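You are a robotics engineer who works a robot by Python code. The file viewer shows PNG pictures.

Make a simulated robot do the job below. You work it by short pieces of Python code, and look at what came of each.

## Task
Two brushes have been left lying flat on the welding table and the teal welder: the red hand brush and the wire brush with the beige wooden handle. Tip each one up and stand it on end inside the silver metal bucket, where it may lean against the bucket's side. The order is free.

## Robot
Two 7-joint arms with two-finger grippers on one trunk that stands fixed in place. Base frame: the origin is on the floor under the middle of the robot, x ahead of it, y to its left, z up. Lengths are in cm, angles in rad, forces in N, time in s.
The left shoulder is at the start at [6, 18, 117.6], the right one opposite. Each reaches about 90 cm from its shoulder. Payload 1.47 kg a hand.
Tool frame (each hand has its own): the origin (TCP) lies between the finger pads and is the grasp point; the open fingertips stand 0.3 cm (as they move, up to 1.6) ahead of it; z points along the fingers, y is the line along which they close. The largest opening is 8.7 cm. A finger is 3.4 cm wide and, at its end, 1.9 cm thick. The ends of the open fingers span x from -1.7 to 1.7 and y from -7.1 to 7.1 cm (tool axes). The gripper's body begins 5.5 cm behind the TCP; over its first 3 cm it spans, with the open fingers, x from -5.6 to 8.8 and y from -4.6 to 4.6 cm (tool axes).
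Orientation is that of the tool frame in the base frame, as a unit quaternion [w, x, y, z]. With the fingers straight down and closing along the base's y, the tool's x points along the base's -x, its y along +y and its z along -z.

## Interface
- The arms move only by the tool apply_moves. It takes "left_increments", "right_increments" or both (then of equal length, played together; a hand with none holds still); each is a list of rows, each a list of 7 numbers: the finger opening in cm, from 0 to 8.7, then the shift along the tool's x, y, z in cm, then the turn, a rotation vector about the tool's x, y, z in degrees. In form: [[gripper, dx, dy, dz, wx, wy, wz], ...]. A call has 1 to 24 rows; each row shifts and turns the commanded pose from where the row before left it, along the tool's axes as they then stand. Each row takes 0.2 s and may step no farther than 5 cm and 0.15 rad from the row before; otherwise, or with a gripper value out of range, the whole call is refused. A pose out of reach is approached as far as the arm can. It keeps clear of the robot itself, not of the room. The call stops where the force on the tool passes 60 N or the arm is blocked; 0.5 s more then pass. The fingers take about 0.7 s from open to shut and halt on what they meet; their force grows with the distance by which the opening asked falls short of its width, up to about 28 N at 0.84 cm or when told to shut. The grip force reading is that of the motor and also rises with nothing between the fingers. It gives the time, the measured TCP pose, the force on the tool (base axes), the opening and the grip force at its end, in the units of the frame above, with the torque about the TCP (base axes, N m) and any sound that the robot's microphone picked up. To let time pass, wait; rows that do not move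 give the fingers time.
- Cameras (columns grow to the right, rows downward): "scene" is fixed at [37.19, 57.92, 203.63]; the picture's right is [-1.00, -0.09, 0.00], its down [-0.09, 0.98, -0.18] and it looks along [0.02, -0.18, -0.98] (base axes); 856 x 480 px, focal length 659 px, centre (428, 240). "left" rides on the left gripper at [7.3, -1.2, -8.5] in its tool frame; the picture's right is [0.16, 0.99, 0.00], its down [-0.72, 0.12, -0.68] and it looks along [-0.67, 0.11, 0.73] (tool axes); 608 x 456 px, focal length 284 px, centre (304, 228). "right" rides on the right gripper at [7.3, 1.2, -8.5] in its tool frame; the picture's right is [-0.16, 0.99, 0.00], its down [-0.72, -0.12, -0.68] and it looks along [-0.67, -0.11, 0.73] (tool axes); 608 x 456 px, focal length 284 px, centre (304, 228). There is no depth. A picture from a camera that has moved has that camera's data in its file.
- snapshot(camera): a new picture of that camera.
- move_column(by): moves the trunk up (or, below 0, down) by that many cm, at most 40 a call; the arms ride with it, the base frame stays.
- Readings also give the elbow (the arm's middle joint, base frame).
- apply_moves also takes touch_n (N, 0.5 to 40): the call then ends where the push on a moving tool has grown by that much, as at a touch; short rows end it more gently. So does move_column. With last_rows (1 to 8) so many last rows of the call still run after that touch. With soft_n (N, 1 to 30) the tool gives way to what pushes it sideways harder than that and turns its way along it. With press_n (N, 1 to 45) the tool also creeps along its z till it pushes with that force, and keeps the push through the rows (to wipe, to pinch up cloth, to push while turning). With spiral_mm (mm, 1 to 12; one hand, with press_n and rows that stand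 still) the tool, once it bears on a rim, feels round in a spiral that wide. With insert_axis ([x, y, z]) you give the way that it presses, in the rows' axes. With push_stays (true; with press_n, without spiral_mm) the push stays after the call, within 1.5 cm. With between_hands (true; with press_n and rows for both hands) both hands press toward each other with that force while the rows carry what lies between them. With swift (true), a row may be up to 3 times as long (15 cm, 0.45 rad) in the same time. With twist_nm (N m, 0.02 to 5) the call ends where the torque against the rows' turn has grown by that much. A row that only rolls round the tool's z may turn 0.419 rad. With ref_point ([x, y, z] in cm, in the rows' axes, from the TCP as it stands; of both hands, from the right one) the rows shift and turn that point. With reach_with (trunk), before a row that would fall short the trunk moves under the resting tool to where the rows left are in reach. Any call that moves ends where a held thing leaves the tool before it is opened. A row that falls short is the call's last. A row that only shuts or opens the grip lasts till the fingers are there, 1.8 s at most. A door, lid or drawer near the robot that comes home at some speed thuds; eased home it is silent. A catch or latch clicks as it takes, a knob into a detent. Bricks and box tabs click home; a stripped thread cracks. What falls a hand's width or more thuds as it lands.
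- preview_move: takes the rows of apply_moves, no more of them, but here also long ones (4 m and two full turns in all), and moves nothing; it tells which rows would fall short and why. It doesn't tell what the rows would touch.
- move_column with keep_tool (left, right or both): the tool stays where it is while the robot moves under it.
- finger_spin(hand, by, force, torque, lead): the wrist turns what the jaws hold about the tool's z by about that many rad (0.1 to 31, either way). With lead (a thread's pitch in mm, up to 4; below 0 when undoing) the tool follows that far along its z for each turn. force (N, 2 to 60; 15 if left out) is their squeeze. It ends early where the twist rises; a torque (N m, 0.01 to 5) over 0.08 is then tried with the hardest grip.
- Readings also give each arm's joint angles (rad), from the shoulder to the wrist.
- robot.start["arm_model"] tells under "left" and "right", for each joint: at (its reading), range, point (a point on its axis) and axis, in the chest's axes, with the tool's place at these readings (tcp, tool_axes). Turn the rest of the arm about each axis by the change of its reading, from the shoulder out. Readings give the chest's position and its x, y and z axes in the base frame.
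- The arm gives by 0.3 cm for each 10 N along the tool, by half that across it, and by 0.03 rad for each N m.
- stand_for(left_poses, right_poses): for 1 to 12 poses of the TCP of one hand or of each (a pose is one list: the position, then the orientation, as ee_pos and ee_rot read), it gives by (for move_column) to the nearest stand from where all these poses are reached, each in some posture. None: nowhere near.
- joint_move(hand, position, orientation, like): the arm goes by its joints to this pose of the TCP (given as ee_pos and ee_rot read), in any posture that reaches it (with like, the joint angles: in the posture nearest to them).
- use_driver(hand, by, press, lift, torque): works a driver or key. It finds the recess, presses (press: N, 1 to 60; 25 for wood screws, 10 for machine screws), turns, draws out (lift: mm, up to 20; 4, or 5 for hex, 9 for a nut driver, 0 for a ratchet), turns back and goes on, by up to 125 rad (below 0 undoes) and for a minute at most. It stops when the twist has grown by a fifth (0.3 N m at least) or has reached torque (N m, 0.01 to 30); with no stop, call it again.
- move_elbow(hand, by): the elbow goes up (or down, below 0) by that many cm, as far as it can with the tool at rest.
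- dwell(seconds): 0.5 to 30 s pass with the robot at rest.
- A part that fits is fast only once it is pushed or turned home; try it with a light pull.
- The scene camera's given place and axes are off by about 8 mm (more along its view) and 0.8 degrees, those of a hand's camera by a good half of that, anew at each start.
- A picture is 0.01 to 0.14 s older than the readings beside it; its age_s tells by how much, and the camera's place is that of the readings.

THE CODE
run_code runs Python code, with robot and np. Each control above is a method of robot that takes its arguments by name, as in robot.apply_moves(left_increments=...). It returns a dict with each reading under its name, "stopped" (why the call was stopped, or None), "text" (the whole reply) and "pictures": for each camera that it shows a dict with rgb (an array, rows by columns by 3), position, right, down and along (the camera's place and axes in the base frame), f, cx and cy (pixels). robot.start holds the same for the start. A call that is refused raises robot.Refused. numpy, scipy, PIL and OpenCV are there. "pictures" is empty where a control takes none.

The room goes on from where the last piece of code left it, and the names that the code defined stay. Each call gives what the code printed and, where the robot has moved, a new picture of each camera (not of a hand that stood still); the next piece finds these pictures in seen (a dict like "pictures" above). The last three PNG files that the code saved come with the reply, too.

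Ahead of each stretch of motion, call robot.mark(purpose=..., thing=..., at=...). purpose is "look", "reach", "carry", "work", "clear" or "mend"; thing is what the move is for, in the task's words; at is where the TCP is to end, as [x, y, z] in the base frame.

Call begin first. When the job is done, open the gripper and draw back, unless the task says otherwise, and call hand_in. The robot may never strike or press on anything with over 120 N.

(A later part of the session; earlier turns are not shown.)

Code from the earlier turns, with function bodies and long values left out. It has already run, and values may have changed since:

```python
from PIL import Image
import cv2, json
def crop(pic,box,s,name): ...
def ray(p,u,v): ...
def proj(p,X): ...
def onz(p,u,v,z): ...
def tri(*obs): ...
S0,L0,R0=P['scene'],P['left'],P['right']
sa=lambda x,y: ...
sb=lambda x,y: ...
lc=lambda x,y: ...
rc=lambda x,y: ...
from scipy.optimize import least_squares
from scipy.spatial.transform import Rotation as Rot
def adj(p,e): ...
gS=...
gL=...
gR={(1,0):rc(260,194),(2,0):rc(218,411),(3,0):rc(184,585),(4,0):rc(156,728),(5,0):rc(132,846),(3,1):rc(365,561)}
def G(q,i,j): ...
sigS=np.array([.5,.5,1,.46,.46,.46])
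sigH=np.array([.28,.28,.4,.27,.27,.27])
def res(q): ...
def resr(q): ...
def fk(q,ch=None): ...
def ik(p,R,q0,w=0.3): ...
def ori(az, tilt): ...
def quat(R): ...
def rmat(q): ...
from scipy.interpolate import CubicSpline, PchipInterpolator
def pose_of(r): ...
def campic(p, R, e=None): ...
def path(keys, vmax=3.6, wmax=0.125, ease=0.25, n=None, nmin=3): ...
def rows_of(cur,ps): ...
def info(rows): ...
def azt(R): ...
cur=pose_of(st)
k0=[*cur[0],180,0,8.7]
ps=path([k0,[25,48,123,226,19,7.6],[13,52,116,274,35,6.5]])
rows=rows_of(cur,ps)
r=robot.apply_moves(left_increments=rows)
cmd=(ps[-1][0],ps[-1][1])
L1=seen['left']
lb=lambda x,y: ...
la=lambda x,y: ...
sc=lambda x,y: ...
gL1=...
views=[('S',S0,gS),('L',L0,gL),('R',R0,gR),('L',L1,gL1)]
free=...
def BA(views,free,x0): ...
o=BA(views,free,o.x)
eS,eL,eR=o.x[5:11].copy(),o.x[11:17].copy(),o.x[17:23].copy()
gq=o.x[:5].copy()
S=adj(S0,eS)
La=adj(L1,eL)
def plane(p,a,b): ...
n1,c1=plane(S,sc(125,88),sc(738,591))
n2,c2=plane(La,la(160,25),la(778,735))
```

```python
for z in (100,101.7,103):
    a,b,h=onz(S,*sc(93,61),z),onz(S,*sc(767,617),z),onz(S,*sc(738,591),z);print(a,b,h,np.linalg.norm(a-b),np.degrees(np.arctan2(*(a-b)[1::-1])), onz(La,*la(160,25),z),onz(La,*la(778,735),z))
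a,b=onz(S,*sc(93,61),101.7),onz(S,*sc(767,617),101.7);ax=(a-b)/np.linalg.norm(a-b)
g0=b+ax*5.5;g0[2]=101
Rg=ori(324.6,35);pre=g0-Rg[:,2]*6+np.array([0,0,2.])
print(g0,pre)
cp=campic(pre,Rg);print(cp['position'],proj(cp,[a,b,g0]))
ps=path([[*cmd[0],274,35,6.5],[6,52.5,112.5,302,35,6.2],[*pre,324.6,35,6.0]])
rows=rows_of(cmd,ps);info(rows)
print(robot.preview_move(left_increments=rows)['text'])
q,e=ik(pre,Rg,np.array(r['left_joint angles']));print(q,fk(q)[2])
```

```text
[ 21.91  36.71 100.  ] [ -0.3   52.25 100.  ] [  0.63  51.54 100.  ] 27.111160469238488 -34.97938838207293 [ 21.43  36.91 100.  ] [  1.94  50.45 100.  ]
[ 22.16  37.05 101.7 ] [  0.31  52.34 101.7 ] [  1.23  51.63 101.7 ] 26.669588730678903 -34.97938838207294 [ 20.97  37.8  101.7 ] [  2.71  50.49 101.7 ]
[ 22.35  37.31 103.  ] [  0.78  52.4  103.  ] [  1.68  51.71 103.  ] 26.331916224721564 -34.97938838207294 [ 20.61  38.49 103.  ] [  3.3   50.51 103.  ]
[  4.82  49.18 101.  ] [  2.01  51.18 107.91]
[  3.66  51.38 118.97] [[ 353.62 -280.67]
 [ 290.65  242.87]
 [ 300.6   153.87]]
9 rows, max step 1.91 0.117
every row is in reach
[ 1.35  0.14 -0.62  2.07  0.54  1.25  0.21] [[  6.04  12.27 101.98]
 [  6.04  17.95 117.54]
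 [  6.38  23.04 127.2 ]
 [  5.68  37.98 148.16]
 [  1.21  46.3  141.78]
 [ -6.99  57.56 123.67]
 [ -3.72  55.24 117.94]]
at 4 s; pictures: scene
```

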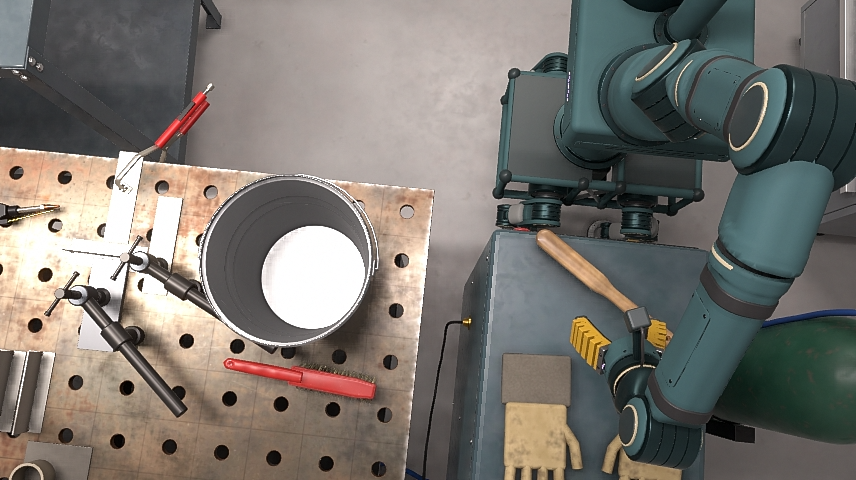

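```python
robot.mark(purpose='reach',thing='wire brush with the beige wooden handle',at=[float(x) for x in pre])
r=robot.apply_moves(left_increments=rows);print(r['text'])
cmd=(ps[-1][0],ps[-1][1])
```

```text
clock: 6.2
left_ee_pos: [1.96, 51.18, 107.9]
left_ee_rot: [0.093, 0.908, -0.288, 0.288]
left_wrist_force: [-0.5, 0.1, -0.9]
left_ft_torque: [0.0, 0.04, -0.01]
left_gripper_width: 6.14
left_grip_force: 3.5
left_joint angles: [1.203, 0.161, -0.789, 2.073, 0.569, 1.269, 0.18]
left_elbow: [6.41, 38.42, 147.62]
right_ee_pos: [46.46, 1.42, 128.9]
right_ee_rot: [0.0, 0.0, 1.0, -0.001]
right_wrist_force: [-0.6, 0.8, -0.6]
right_ft_torque: [-0.04, -0.02, 0.0]
right_gripper_width: 8.68
right_grip_force: 0.0
right_joint angles: [-0.55, 0.393, 0.091, 1.597, -0.319, 1.377, 0.735]
right_elbow: [20.8, -20.2, 151.09]
left joints allow a turn about the tool's z of: [3.142, -3.491]
trunk travel left (down, up): [-17.5, 5.5]
chest position: [3.03, -0.05, 117.54]
chest axes: [[1.0, 0.0, 0.0001], [0.0, 1.0, 0.0003], [-0.0001, -0.0003, 1.0]]
at 6 s; pictures: scene, left
```

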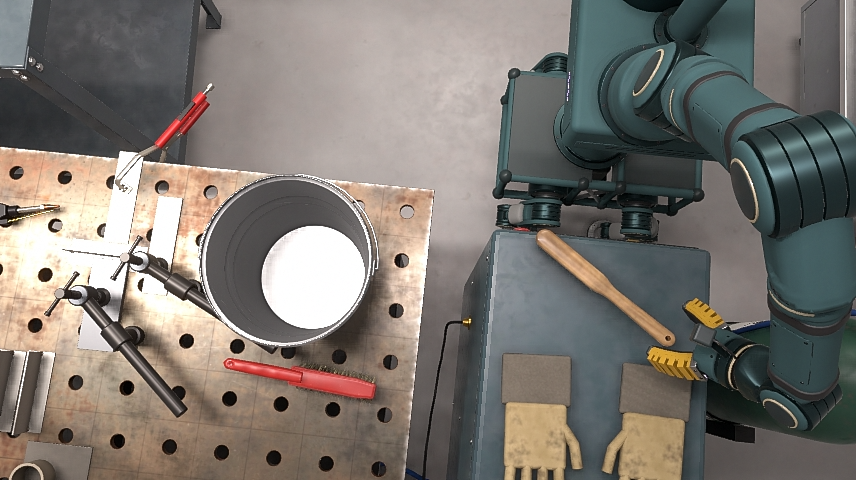

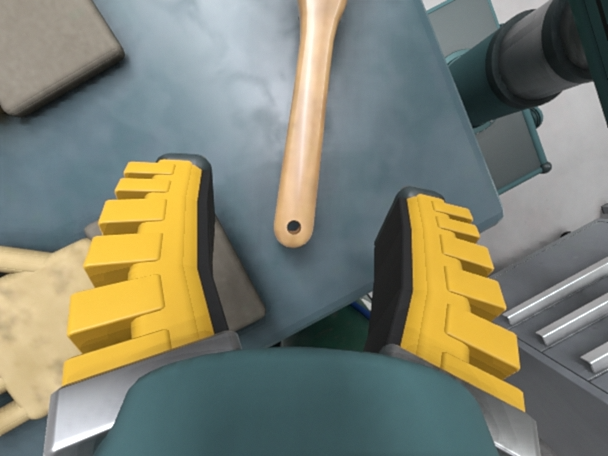

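```python
L2=seen['left'];S2=seen['scene']
crop(L2,(230,0,400,270),4,'a.png')
Lb=adj(L2,eL)
print('hole',tri((S,*sc(739,591)),(Lb,293.5,226.5)))
print('end',tri((S,*sc(767,615)),(Lb,292,247)))
print('cuffL',tri((S,*sb(458,586)),(Lb,124,52)),tri((La,*la(267,822)),(Lb,124,52)))
print('cuffR',tri((S,*sb(880,637)),(Lb,265,314)))
print('corner',tri((S,*sc(945,157)),(Lb,501,217)),tri((La,*la(1124,314)),(Lb,501,217)))
crop(L2,(0,0,200,160),4,'b.png')
crop(S2,(600,260,800,440),4,'c.png')
```

```text
hole (array([  0.71,  51.39, 100.18]), [0.16, 0.16])
end (array([-0.73, 52.08, 98.72]), [0.05, 0.05])
cuffL (array([15.28, 55.71, 98.59]), [0.28, 0.28]) (array([15.45, 55.66, 98.42]), [0.18, 0.18])
cuffR (array([-4.32, 56.34, 97.77]), [0.2, 0.2])
corner (array([-6.25, 36.83, 98.43]), [0.17, 0.17]) (array([-7.34, 35.49, 96.41]), [0.09, 0.09])
at 6 s; pictures: a.png, b.png, c.png
```

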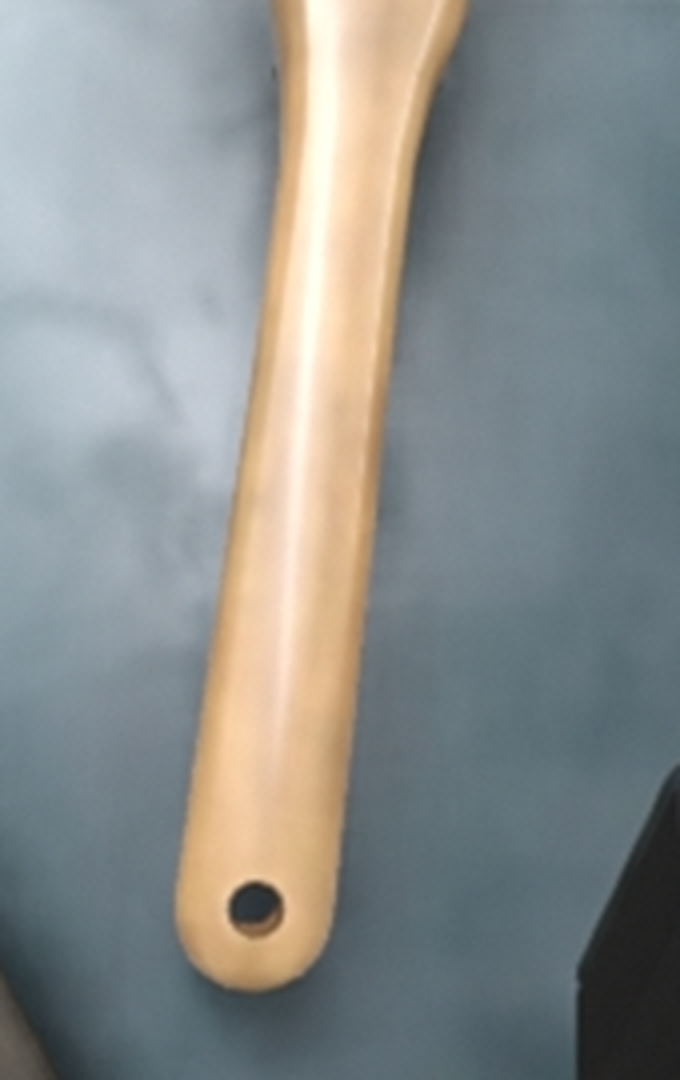

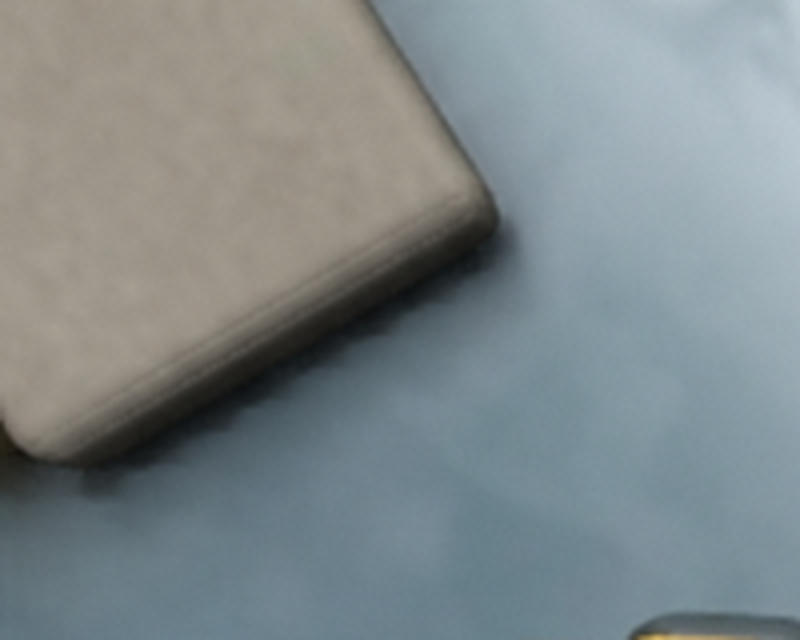

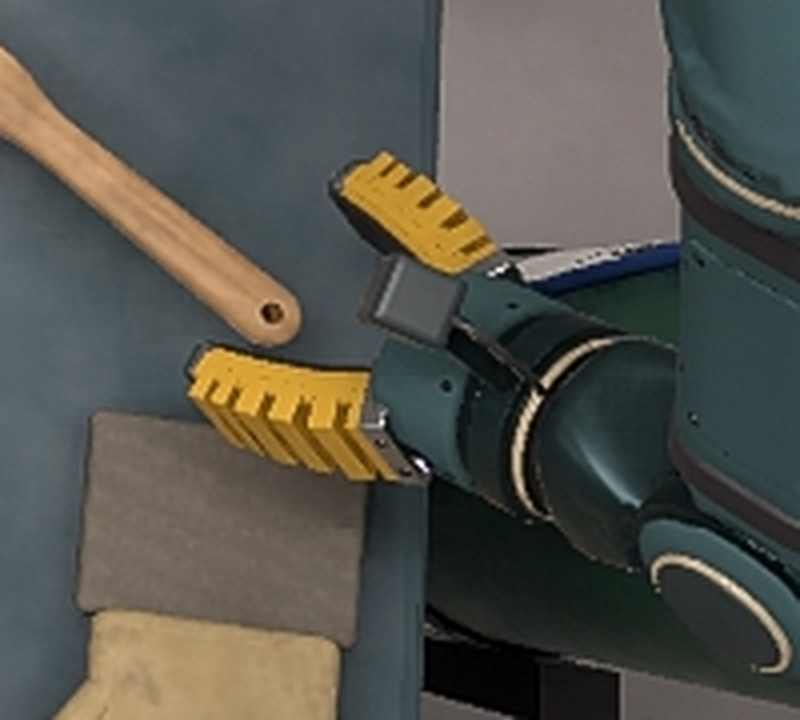

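```python
from scipy.ndimage import map_coordinates
def ortho(p,o,ax,z,slope=0,s=np.arange(-2,29,.05),t=np.arange(-3,3,.05)):
    n=np.array([-ax[1],ax[0],0]);SS,TT=np.meshgrid(s,t)
    X=o[None,None]*[1,1,0]+SS[...,None]*ax+TT[...,None]*n;X[...,2]=z+slope*SS
    uv=proj(p,X.reshape(-1,3))
    return np.stack([map_coordinates(p['rgb'][...,c].astype(float),[uv[:,1],uv[:,0]],order=1).reshape(SS.shape) for c in range(3)],-1),s,t
b=onz(Lb,292,247,99.9);ax=np.array([np.cos(np.radians(-35)),np.sin(np.radians(-35)),0])
ims=[]
for z in (99,100,101):
    for nm,p in (('S',S),('La',La),('Lb',Lb)):
        im,s,t=ortho(p,b,ax,z);m=np.clip((im[...,0]-im[...,2]+20)/70,0,1);m=(m>.5)
        out=[]
        for s0 in (1.5,4,6,8,10,12,16,20):
            col=m[:,np.argmin(abs(s-s0))];out.append((round(col.sum()*.05,2),round(float(t[col].mean()),2) if col.any() else None))
        print(z,nm,[(float(a),c) for a,c in out])
        if z==100: ims.append(im)
Image.fromarray(np.vstack(ims).astype(np.uint8)).resize((1240,720)).save('a.png');print(b)
```

```text
99 S [(2.75, 0.15), (2.55, 0.15), (2.5, 0.17), (2.35, 0.2), (2.3, 0.17), (2.25, 0.2), (3.4, 0.22), (3.45, 0.2)]
99 La [(1.7, -2.18), (2.7, -0.13), (2.55, -0.1), (2.45, -0.05), (2.35, -0.05), (2.3, -0.03), (3.55, -0.0), (3.5, 0.02)]
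99 Lb [(2.2, 0.06), (2.7, 0.02), (2.6, 0.02), (2.5, 0.02), (2.35, -0.0), (2.3, 0.02), (1.3, -0.93), (0.0, None)]
100 S [(2.7, 0.37), (2.55, 0.4), (2.45, 0.4), (2.3, 0.42), (2.25, 0.45), (2.25, 0.45), (3.4, 0.47), (3.4, 0.42)]
100 La [(2.35, -1.85), (2.6, 0.17), (2.5, 0.17), (2.35, 0.2), (2.3, 0.22), (2.25, 0.25), (3.4, 0.27), (3.4, 0.27)]
100 Lb [(1.95, 0.09), (2.55, 0.1), (2.45, 0.1), (2.35, 0.1), (2.2, 0.07), (2.15, 0.1), (0.0, None), (0.0, None)]
101 S [(2.6, 0.62), (2.55, 0.65), (2.45, 0.65), (2.3, 0.67), (2.25, 0.7), (2.25, 0.7), (3.35, 0.7), (3.35, 0.7)]
101 La [(2.9, -1.58), (2.5, 0.42), (2.45, 0.45), (2.3, 0.47), (2.25, 0.5), (2.1, 0.52), (3.25, 0.55), (3.25, 0.55)]
101 Lb [(1.95, 0.13), (2.4, 0.17), (2.3, 0.17), (2.2, 0.17), (2.1, 0.17), (2.05, 0.15), (0.0, None), (0.0, None)]
[-0.46 51.98 99.9 ]
at 6 s; pictures: a.png
```

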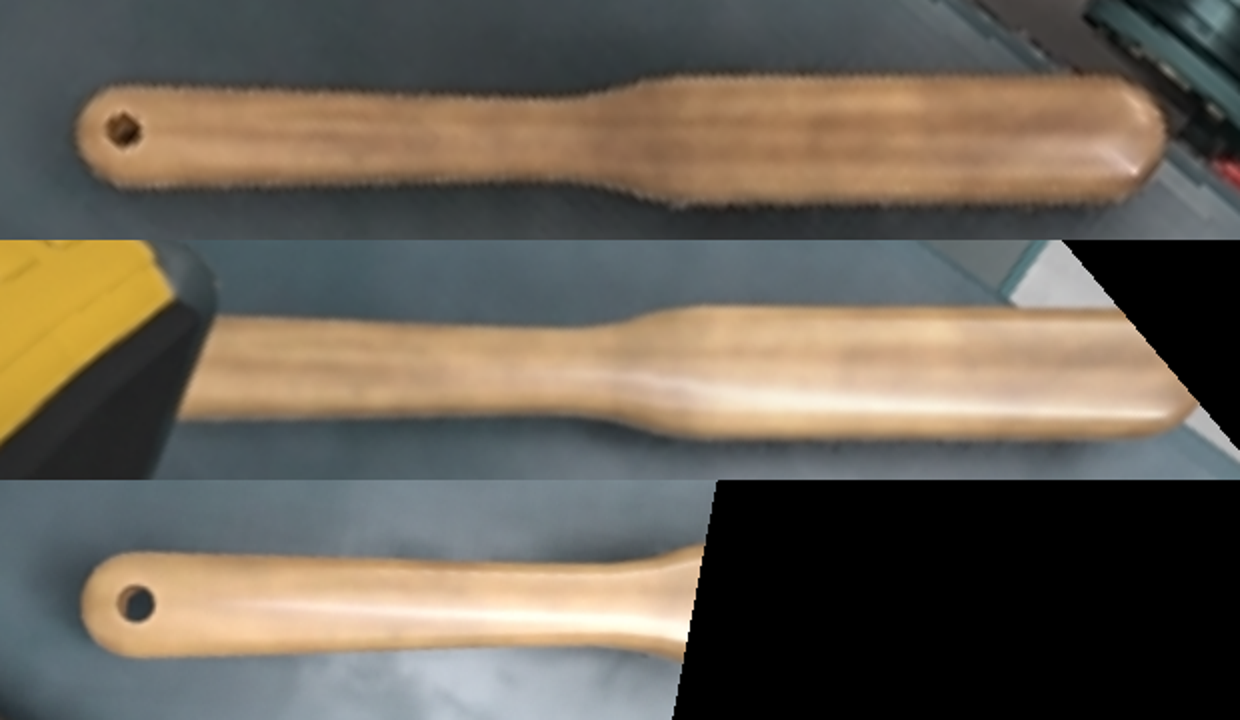

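```python
nn=np.array([-ax[1],ax[0],0]);g=b+5.3*ax+0.12*nn;g[2]=100.25;print(g)
ps=path([[*cmd[0],324.6,35,6.0],[*g,325,35,5.2]],vmax=1.8,ease=0.4)
rows=rows_of(cmd,ps);info(rows)
robot.mark(purpose='reach',thing='wire brush with the beige wooden handle',at=[float(x) for x in g])
r=robot.apply_moves(left_increments=rows);print(r['text'])
cmd=(ps[-1][0],ps[-1][1])
```

```text
[  3.95  49.04 100.25]
6 rows, max step 1.83 0.002
clock: 7.7
left_ee_pos: [3.86, 48.89, 100.13]
left_ee_rot: [0.091, 0.908, -0.29, 0.288]
left_wrist_force: [0.4, -0.2, 0.5]
left_ft_torque: [0.01, -0.01, -0.02]
left_gripper_width: 5.45
left_grip_force: 3.4
left_joint angles: [1.236, 0.323, -0.73, 2.18, 0.745, 1.101, -0.005]
left_elbow: [8.17, 43.02, 144.22]
right_ee_pos: [46.48, 1.45, 128.89]
right_ee_rot: [0.0, 0.0, 1.0, -0.001]
right_wrist_force: [-0.3, 0.1, -0.5]
right_ft_torque: [-0.01, 0.03, 0.03]
right_gripper_width: 8.68
right_grip_force: 0.0
right_joint angles: [-0.55, 0.393, 0.091, 1.597, -0.319, 1.377, 0.735]
right_elbow: [20.8, -20.2, 151.09]
left joints allow a turn about the tool's z of: [3.142, -3.491]
trunk travel left (down, up): [-17.5, 5.5]
chest position: [3.04, -0.02, 117.54]
chest axes: [[1.0, 0.0, 0.0], [0.0, 1.0, 0.0], [0.0, 0.0, 1.0]]
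at 8 s; pictures: scene, left
```

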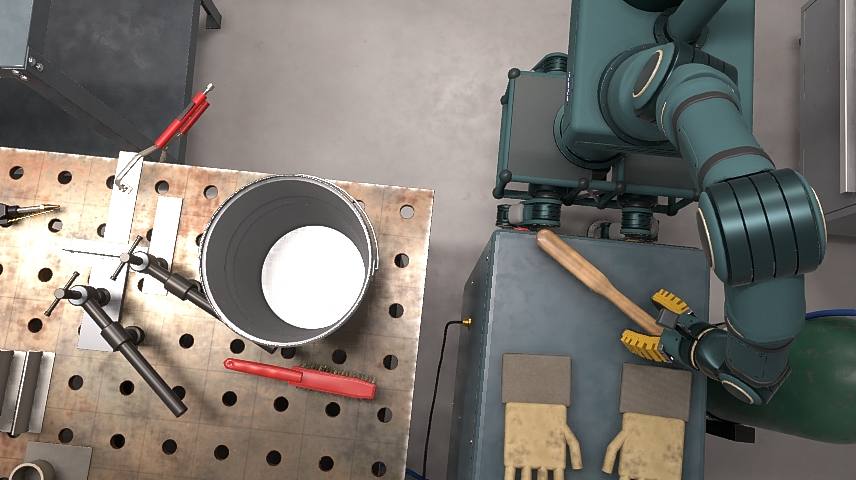

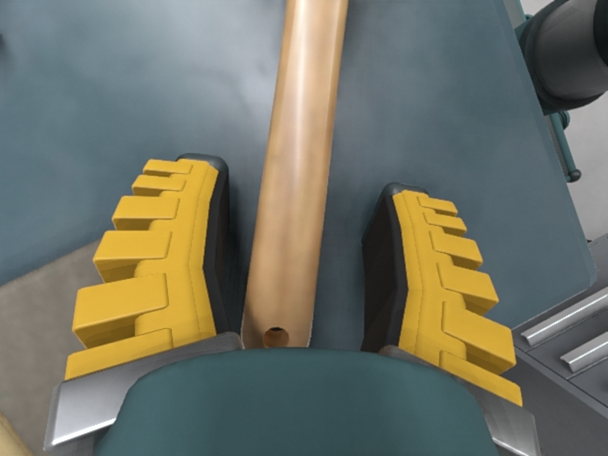

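```python
L3=seen['left'];Lc=adj(L3,eL)
print('hole',tri((Lb,293.5,226.5),(Lc,276.5,338.5)),tri((S,*sc(739,591)),(Lb,293.5,226.5),(Lc,276.5,338.5)))
for z in (99.3,99.8,100.3):
    for nm,p in (('Lb',Lb),('Lc',Lc)):
        im,s,t=ortho(p,b,ax,z,t=np.arange(-1.8,1.8,.02));m=(im[...,0]-im[...,2])>15
        print(z,nm,[(round(m[:,np.argmin(abs(s-s0))].sum()*.02,2),round(float(t[m[:,np.argmin(abs(s-s0))]].mean()),2)) for s0 in (2.5,4,6,8,10)])
pm,Rm=pose_of(r);print('tcp s,t',(pm-b)@ax,(pm-b)@nn, proj(Lc,pm),proj(Lc,[pm+Rm@[1.7,2.7,1.2],pm+Rm@[1.7,-2.7,1.2]]))
```

```text
hole (array([  1.11,  51.28, 102.21]), [0.09, 0.09]) (array([  1.03,  51.44, 101.68]), [0.24, 0.23, 0.12])
99.3 Lb [(np.float64(2.76), 0.05), (np.float64(2.68), 0.05), (np.float64(2.54), 0.04), (np.float64(2.46), 0.04), (np.float64(2.3), 0.04)]
99.3 Lc [(np.float64(2.96), 0.31), (np.float64(2.92), 0.31), (np.float64(2.78), 0.3), (np.float64(2.62), 0.3), (np.float64(2.48), 0.29)]
99.8 Lb [(np.float64(2.68), 0.09), (np.float64(2.6), 0.09), (np.float64(2.48), 0.07), (np.float64(2.38), 0.08), (np.float64(2.24), 0.07)]
99.8 Lc [(np.float64(2.88), 0.35), (np.float64(2.78), 0.34), (np.float64(2.68), 0.33), (np.float64(2.52), 0.33), (np.float64(2.38), 0.32)]
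100.3 Lb [(np.float64(2.62), 0.12), (np.float64(2.54), 0.12), (np.float64(2.42), 0.12), (np.float64(2.3), 0.1), (np.float64(2.18), 0.1)]
100.3 Lc [(np.float64(2.74), 0.38), (np.float64(2.66), 0.36), (np.float64(2.56), 0.35), (np.float64(2.4), 0.35), (np.float64(2.26), 0.34)]
tcp s,t 5.309909226415642 -0.0517996432729613 [[299.85 223.69]] [[375.89 179.31]
 [234.61 158.77]]
at 8 s; pictures: none, as the robot has not moved
```

```python
rr=robot.snapshot(camera='left');L3b=rr['pictures']['left'];print(rr['text'][:400])
print(L3['position'],L3b['position'],L3['age_s'],L2['age_s'],L2['position'])
crop(L3b,(200,250,380,370),6,'a.png');crop(L2,(260,195,330,260),10,'b.png')
Lc=adj(L3b,eL)
for z in (100.3,101,101.7):
    for nm,p in (('La',La),('Lb',Lb),('Lc',Lc)):
        im,s,t=ortho(p,b,ax,z,t=np.arange(-1.6,2.2,.02));m=(im[...,0]-im[...,2])>15
        print(z,nm,[(float(round(m[:,np.argmin(abs(s-s0))].sum()*.02,2)),round(float(t[m[:,np.argmin(abs(s-s0))]].mean()),2)) for s0 in (2.5,4,6,8,10)])
```

```text
taken
[  5.62  49.24 111.24] [  5.62  49.24 111.24] 0.112 0.116 [  3.59  51.31 118.95]
100.3 La [(0.6, 0.1), (2.58, 0.24), (2.5, 0.26), (2.36, 0.29), (2.28, 0.31)]
100.3 Lb [(2.62, 0.12), (2.54, 0.12), (2.42, 0.12), (2.3, 0.1), (2.18, 0.1)]
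100.3 Lc [(2.74, 0.38), (2.66, 0.36), (2.56, 0.35), (2.4, 0.35), (2.26, 0.34)]
101 La [(0.76, -1.23), (2.52, 0.43), (2.44, 0.45), (2.3, 0.48), (2.22, 0.5)]
101 Lb [(2.52, 0.17), (2.44, 0.17), (2.32, 0.17), (2.2, 0.17), (2.1, 0.16)]
101 Lc [(2.56, 0.41), (2.5, 0.4), (2.4, 0.39), (2.24, 0.39), (2.1, 0.38)]
101.7 La [(1.2, -1.01), (2.42, 0.64), (2.38, 0.64), (2.24, 0.67), (2.16, 0.69)]
101.7 Lb [(2.42, 0.22), (2.34, 0.22), (2.22, 0.22), (2.08, 0.21), (2.0, 0.21)]
101.7 Lc [(2.38, 0.44), (2.34, 0.44), (2.22, 0.42), (2.06, 0.42), (1.94, 0.42)]
at 8 s; pictures: a.png, b.png
```

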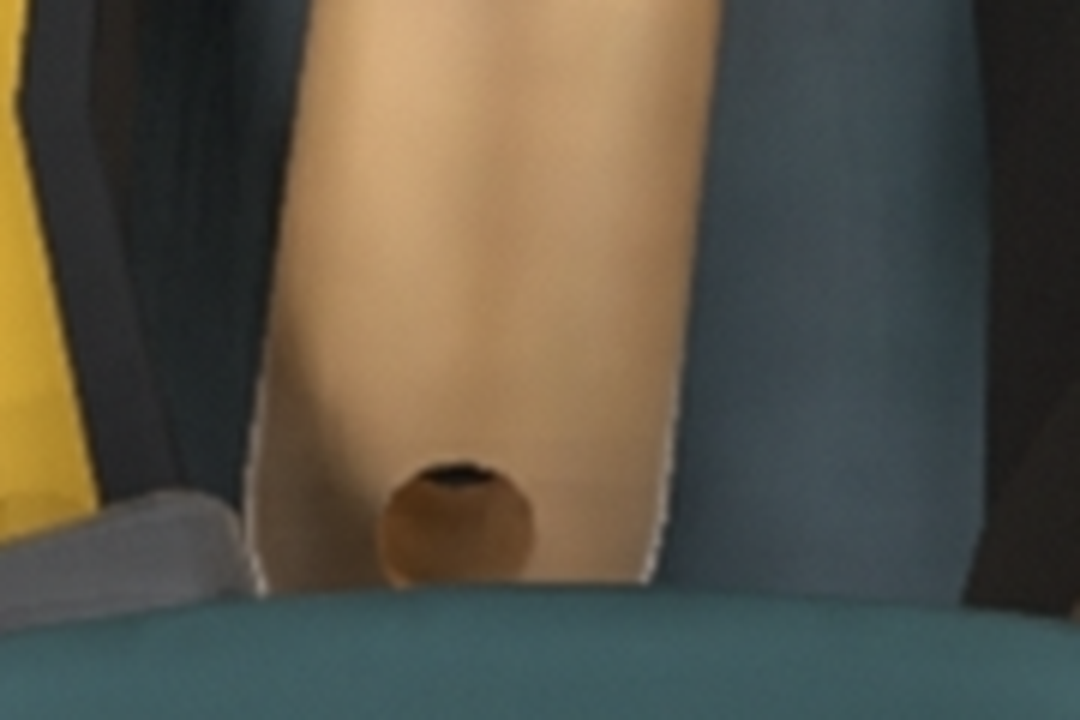

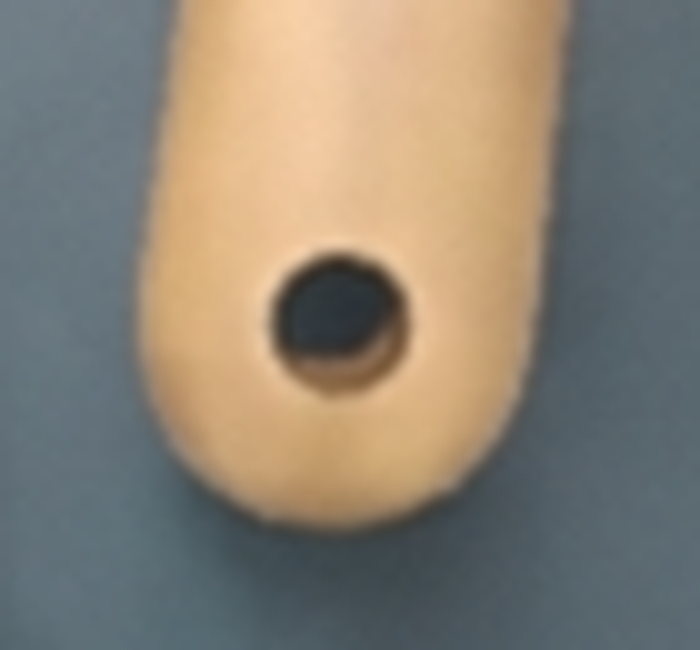

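```python
g2=cmd[0]+0.4*nn+np.array([0,0,1.25])
ps=[(cmd[0]+(g2-cmd[0])*f,cmd[1],gr) for f,gr in ((.5,4.6),(1,3.8),(1,0),(1,0))]
rows=rows_of(cmd,ps);info(rows)
robot.mark(purpose='reach',thing='wire brush with the beige wooden handle',at=[float(x) for x in g2])
r=robot.apply_moves(left_increments=rows);print(r['text'])
cmd=(ps[-1][0],ps[-1][1]);grasp_pose=pose_of(r)
```

```text
4 rows, max step 0.66 0.0
clock: 9.1
left_ee_pos: [4.15, 49.36, 101.57]
left_ee_rot: [0.089, 0.909, -0.286, 0.29]
left_wrist_force: [-0.1, -0.2, 1.8]
left_mean force: [0.11, 0.32, 2.09]
left_ft_torque: [-0.13, -0.13, 0.03]
left_gripper_width: 1.42
left_grip_force: 30.0
left_joint angles: [1.216, 0.284, -0.74, 2.176, 0.721, 1.119, 0.04]
left_elbow: [8.02, 41.85, 145.06]
right_ee_pos: [46.46, 1.44, 128.89]
right_ee_rot: [0.0, 0.0, 1.0, -0.001]
right_wrist_force: [0.1, 0.2, -0.5]
right_mean force: [-0.3, -0.09, 0.46]
right_ft_torque: [0.02, 0.01, -0.01]
right_gripper_width: 8.68
right_grip_force: 0.0
right_joint angles: [-0.55, 0.393, 0.091, 1.597, -0.319, 1.377, 0.735]
right_elbow: [20.8, -20.2, 151.09]
left joints allow a turn about the tool's z of: [3.142, -3.491]
trunk travel left (down, up): [-17.5, 5.5]
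chest position: [3.03, -0.02, 117.54]
chest axes: [[1.0, 0.0, 0.0001], [0.0, 1.0, 0.0], [-0.0001, 0.0, 1.0]]
at 9 s; pictures: scene, left
```

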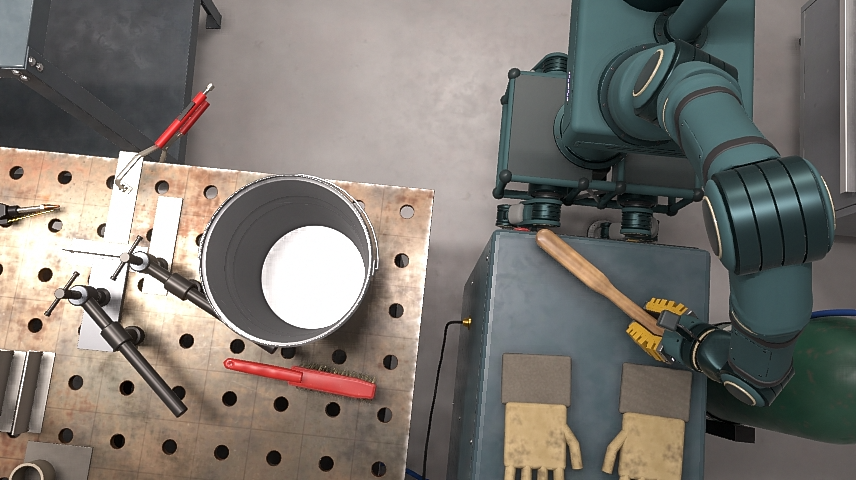

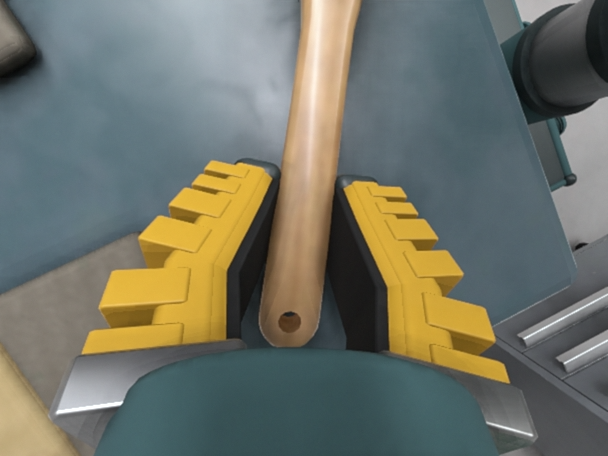

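```python
L4=seen['left']
p1=cmd[0]+np.array([1.5,0.3,8.5])
ps=path([[*cmd[0],325,35,0],[*(cmd[0]+[0.1,0,3]),325,35,0],[*p1,325,35,0]],vmax=1.9,ease=0.35)
rows=rows_of(cmd,ps);info(rows)
robot.mark(purpose='carry',thing='wire brush with the beige wooden handle',at=[float(x) for x in p1])
r=robot.apply_moves(left_increments=rows);print(r['text'][:420],r['stopped'])
cmd=(ps[-1][0],ps[-1][1])
```

```text
6 rows, max step 1.88 0.0
clock: 10.9
left_ee_pos: [5.72, 49.48, 109.97]
left_ee_rot: [0.09, 0.909, -0.286, 0.289]
left_wrist_force: [-0.1, 0.3, -0.9]
left_ft_torque: [0.1, 0.12, -0.05]
left_gripper_width: 1.25
left_grip_force: 29.7
left_joint angles: [1.101, 0.016, -0.756, 2.154, 0.511, 1.204, 0.346]
left_elbow: [5.03, 34.24, 150.08]
right_ee_pos: [46.48, 1.47, 128.88]
right_ee_rot: [0.0, 0.0, 1.0, -0.001]
right_wrist_force: [-0.6, 1.0, -0.4 None
at 11 s; pictures: scene, left
```

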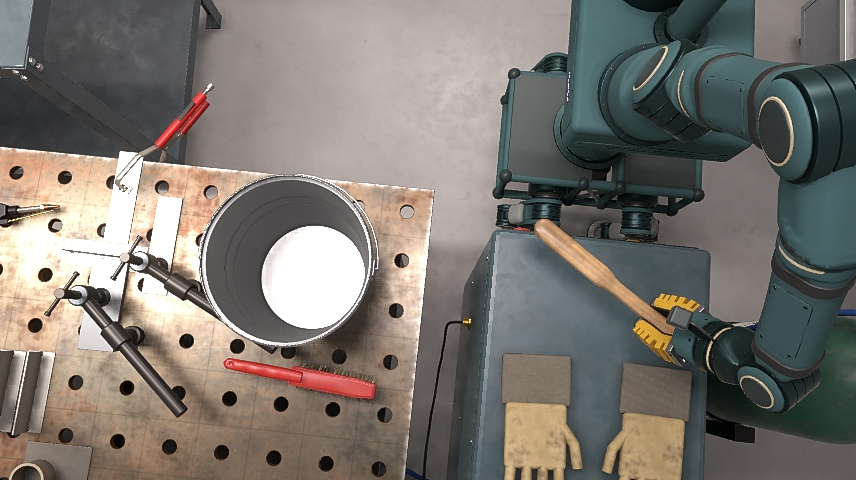

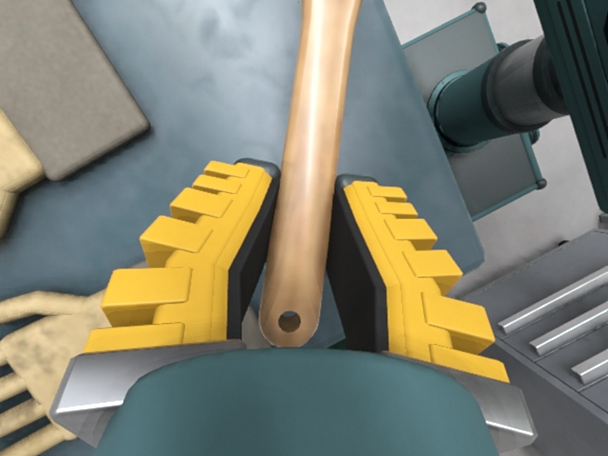

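```python
def ori3(az,t,roll): return ori(az,t)@Rot.from_rotvec([0,0,np.radians(roll)]).as_matrix()
def path3(keys,vmax=3.6,wmax=0.125,ease=(0.25,0.25),n=None,nmin=3):
    K=np.array(keys,float)  # x,y,z,az,tilt,roll,grip
    def dist(a,b): return max(np.linalg.norm(a[:3]-b[:3])/vmax,Rot.from_matrix(ori3(*a[3:6]).T@ori3(*b[3:6])).magnitude()/wmax,1e-6)
    s=np.r_[0,np.cumsum([dist(a,b) for a,b in zip(K[:-1],K[1:])])]
    f=PchipInterpolator(s,K)
    u=np.linspace(0,s[-1],300);D=f(u);c=np.r_[0,np.cumsum([dist(a,b) for a,b in zip(D[:-1],D[1:])])]
    def prof(n):
        tt=(np.arange(n)+.5)/n;return np.minimum(1,0.35+0.65*np.minimum(tt/max(ease[0],1e-6),(1-tt)/max(ease[1],1e-6)))
    if n is None:
        n=nmin
        while prof(n).sum()<c[-1]: n+=1
    v=prof(n);cc=np.cumsum(v)/v.sum()*c[-1]
    D=f(np.interp(cc,c,u));D[-1]=K[-1]
    return [(d[:3].copy(),ori3(*d[3:6]),float(np.clip(d[6],0,8.7))) for d in D]
# brush in the tool frame
Rg=ori(325,35);wa=Rg.T@ax;wn=Rg.T@np.array([0,0,-1.]);print(wa,wn)
S=adj(S0,eS);L=adj(L0,eL);oo=least_squares(resr,[58,42,105,13]);print('rim',oo.x)
print('floor',np.array([onz(S,*sa(*q),76.2) for q in [(286,446),(650,446),(468,264),(468,627)]]).mean(0))
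psA=path3([[*cmd[0],325,35,0,0],[16,51,117,326,35,38,0],[33,51,122.5,327,36,90,0]],wmax=.13)
psB=path3([[33,51,122.5,327,36,90,0],[52,46,126,329,36.5,145,0],[66,42,125,330,37,180,0]],wmax=.13)
q=np.array(r['left_joint angles'])
for p,R,_ in (psA+psB)[1::2]:
    q,e=ik(p,R,q);print(p,'tip',p+R@wa*22,q,round(e,2))
rows=rows_of(cmd,psA);info(rows);info(rows_of(psA[-1][:2],psB))
print(robot.preview_move(left_increments=rows_of(cmd,(psA+psB)[1::2]))['text'])
```

```text
[ 0.82 -0.    0.57] [-0.57  0.    0.82]
rim [ 61.68  45.22 100.34  13.3 ]
floor [61.47 45.2  76.2 ]
[  7.59  50.04 111.6 ] tip [ 24.2   35.62 111.51] [ 1.2  -0.03 -0.59  2.14  0.49  1.21  0.31] 0.0
[ 10.9   50.61 114.08] tip [ 24.81  33.58 113.45] [ 1.23 -0.09 -0.44  2.11  0.48  1.23  0.24] 0.0
[ 14.94  50.98 116.49] tip [ 25.32  31.67 114.68] [ 1.23 -0.13 -0.31  2.08  0.49  1.23  0.14] 0.0
[ 19.23  51.   118.42] tip [ 25.82  30.3  114.92] [ 1.21 -0.15 -0.21  2.05  0.5   1.22  0.03] 0.0
[ 23.76  51.   120.14] tip [ 26.55  29.9  114.56] [ 1.16 -0.15 -0.12  2.    0.51  1.2  -0.08] 0.0
[ 28.43  51.   121.53] tip [ 27.72  30.48 113.64] [ 1.11 -0.12 -0.05  1.94  0.51  1.17 -0.2 ] 0.0
[ 31.89  51.   122.3 ] tip [ 28.94  31.45 112.65] [ 1.06 -0.09 -0.01  1.89  0.51  1.15 -0.28] 0.0
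[ 34.07  50.73 122.9 ] tip [ 29.82  32.07 112.06] [ 1.03 -0.07  0.02  1.86  0.5   1.13 -0.33] 0.0
[ 37.67  49.82 124.04] tip [ 31.52  33.06 111.19] [ 0.96 -0.05  0.06  1.81  0.47  1.1  -0.41] 0.0
[ 42.9   48.46 125.22] tip [ 34.84  35.06 109.74] [ 0.87  0.01  0.1   1.73  0.43  1.06 -0.52] 0.0
[ 48.37  46.99 125.88] tip [ 39.37  37.59 108.14] [ 0.77  0.09  0.13  1.63  0.36  1.01 -0.63] 0.0
[ 54.05  45.43 125.98] tip [ 45.14  40.39 106.51] [ 0.67  0.2   0.15  1.52  0.29  0.98 -0.76] 0.0
[ 60.06  43.73 125.69] tip [ 52.26  43.13 105.13] [ 0.57  0.33  0.16  1.36  0.22  0.97 -0.89] 0.0
[ 64.59  42.41 125.2 ] tip [ 58.18  44.9  104.31] [ 0.49  0.44  0.15  1.22  0.17  0.98 -1.  ] 0.0
15 rows, max step 2.47 0.123
14 rows, max step 3.18 0.13
every row is in reach
at 11 s; pictures: scene
```

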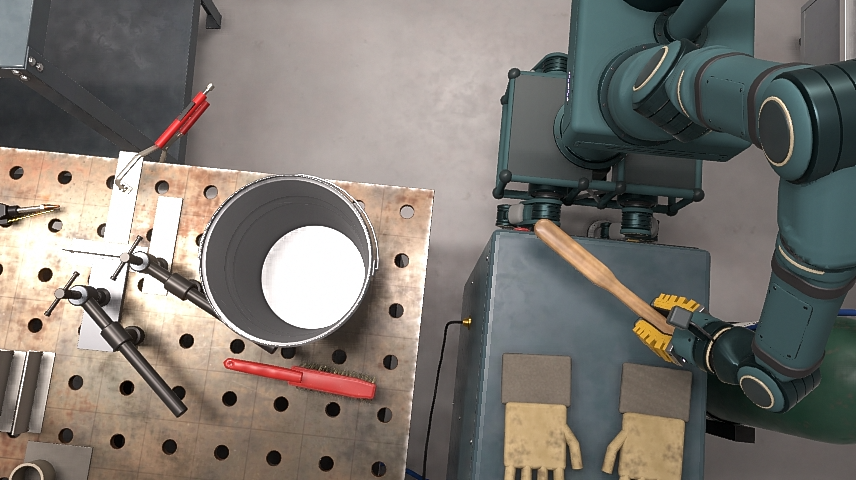

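```python
rows=rows_of(cmd,psA)
robot.mark(purpose='carry',thing='wire brush with the beige wooden handle',at=[33,51,122.5])
r=robot.apply_moves(left_increments=rows);print(r['text'][:330],r['stopped'])
cmd=psA[-1][:2]
```

```text
clock: 14.3
left_ee_pos: [32.85, 51.22, 122.47]
left_ee_rot: [0.149, -0.455, 0.834, -0.273]
left_wrist_force: [-0.7, 0.5, -0.9]
left_ft_torque: [0.11, 0.0, 0.03]
left_gripper_width: 1.25
left_grip_force: 29.9
left_joint angles: [0.642, -0.077, -0.379, 1.868, 0.473, 1.127, -0.278]
left_elbow: [5.65, 31.97, 151.45]
right_ee_pos: [ None
at 14 s; pictures: scene, left
```

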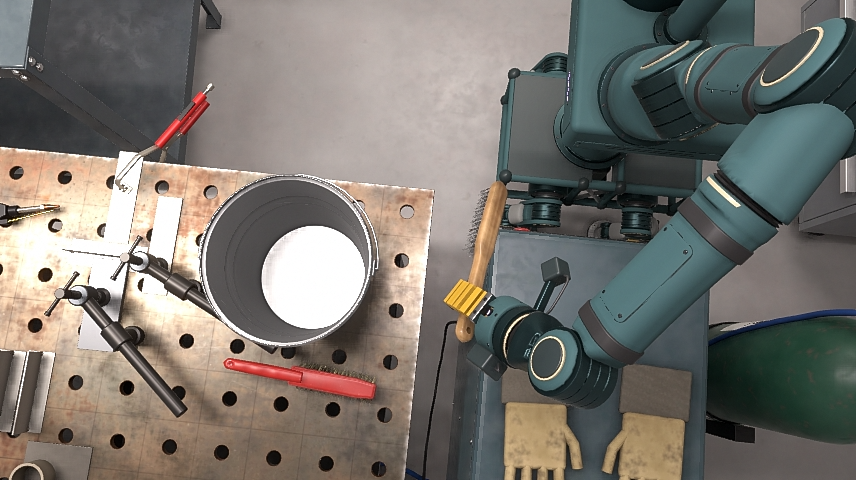

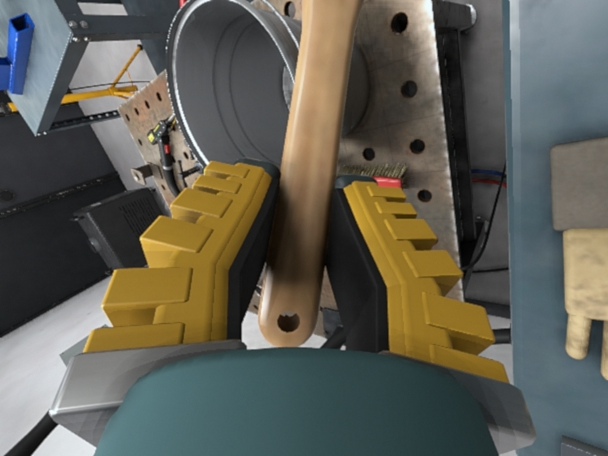

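```python
L5=seen['left'];S5=seen['scene'];pm,Rm=pose_of(r)
Sx=adj(S5,eS)
s_=np.arange(-8,25,.03);t_=np.arange(-4,7,.03);SS,TT=np.meshgrid(s_,t_)
X=pm+SS[...,None]*(Rm@wa)+TT[...,None]*(Rm@wn)
uv=proj(Sx,X.reshape(-1,3))
im=np.stack([map_coordinates(S5['rgb'][...,c].astype(float),[uv[:,1],uv[:,0]],order=3).reshape(SS.shape) for c in range(3)],-1).clip(0,255).astype(np.uint8).copy()
for s0 in range(-5,25,5): cv2.line(im,(int((s0+8)/.03),0),(int((s0+8)/.03),25),(255,0,0),1)
for t0 in range(-3,7): cv2.line(im,(1070,int((t0+4)/.03)),(1100,int((t0+4)/.03)),(255,0,0) if t0 else (0,255,0),1)
cv2.circle(im,(int(8/.03),int(4/.03)),4,(255,0,0),-1)
Image.fromarray(im).save('a.png')
crop(S5,(435,170,535,350),6,'b.png')
v=pm+Rm@wa*20-Sx['position'];v/=np.linalg.norm(v);print('view in brush axes',v@(Rm@wa),v@Rm[:,1],v@(Rm@wn))
```

```text
view in brush axes 0.6778907526261101 0.5159641853333048 0.5236841480867499
at 14 s; pictures: a.png, b.png
```

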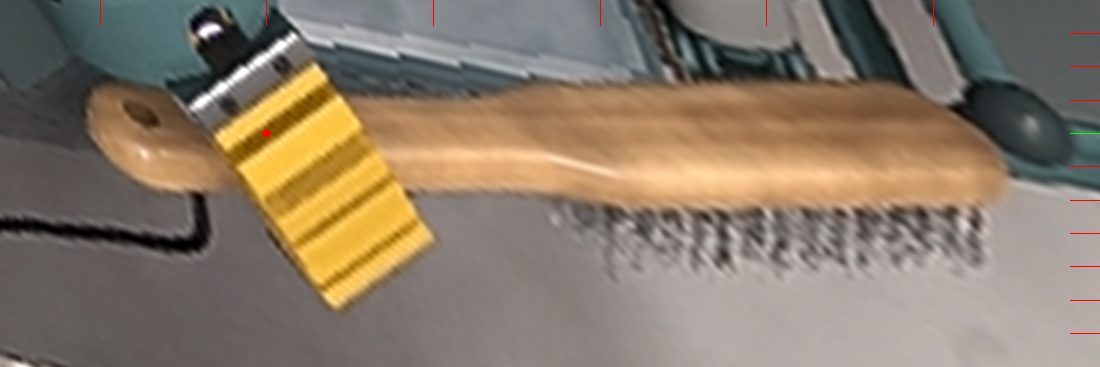

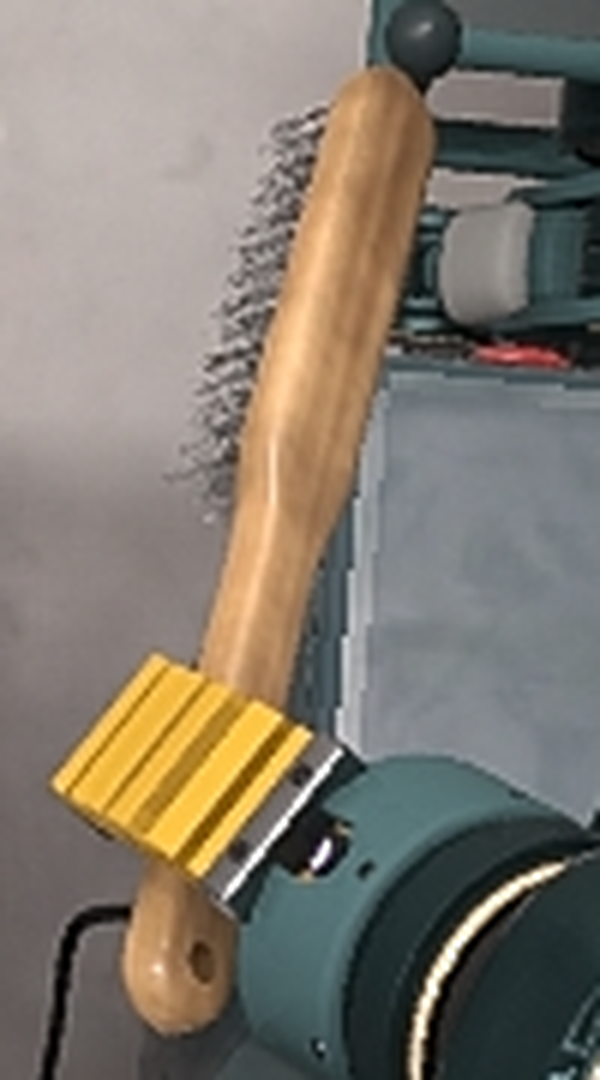

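```python
Le=adj(L5,eL)
for i,j in [(0,0),(0,1),(0,2),(0,3),(0,4),(1,3),(1,0)]: print((i,j),proj(Le,G(gq,i,j)))
def overlay(p,c,name,box,s):
    im=crop(p,box,s,name);a=np.array(im)
    for (cx,cy,z,rad) in c:
        th=np.linspace(0,2*np.pi,72);uv=proj(p,np.stack([cx+rad*np.cos(th),cy+rad*np.sin(th),z+0*th],1))
        for u,v in uv: cv2.circle(a,(int((u+.5-box[0])*s),int((v+.5-box[1])*s)),2,(255,0,0),-1)
    Image.fromarray(a).save(name)
circ=[(61.68,45.22,100.34,13.3),(61.47,45.2,76.0,10.15)]
overlay(Le,circ,'a.png',(150,0,450,220),4)
overlay(adj(R0,eR),circ,'b.png',(440,0,608,230),4)
overlay(S,circ,'c.png',(180,160,400,360),4)
```

```text
(0, 0) [[385.19 -53.64]]
(0, 1) [[396.83  24.17]]
(0, 2) [[406.69  90.13]]
(0, 3) [[415.16 146.76]]
(0, 4) [[422.51 195.91]]
(1, 3) [[367.03 154.45]]
(1, 0) [[329.9 -17.1]]
at 14 s; pictures: a.png, b.png, c.png
```

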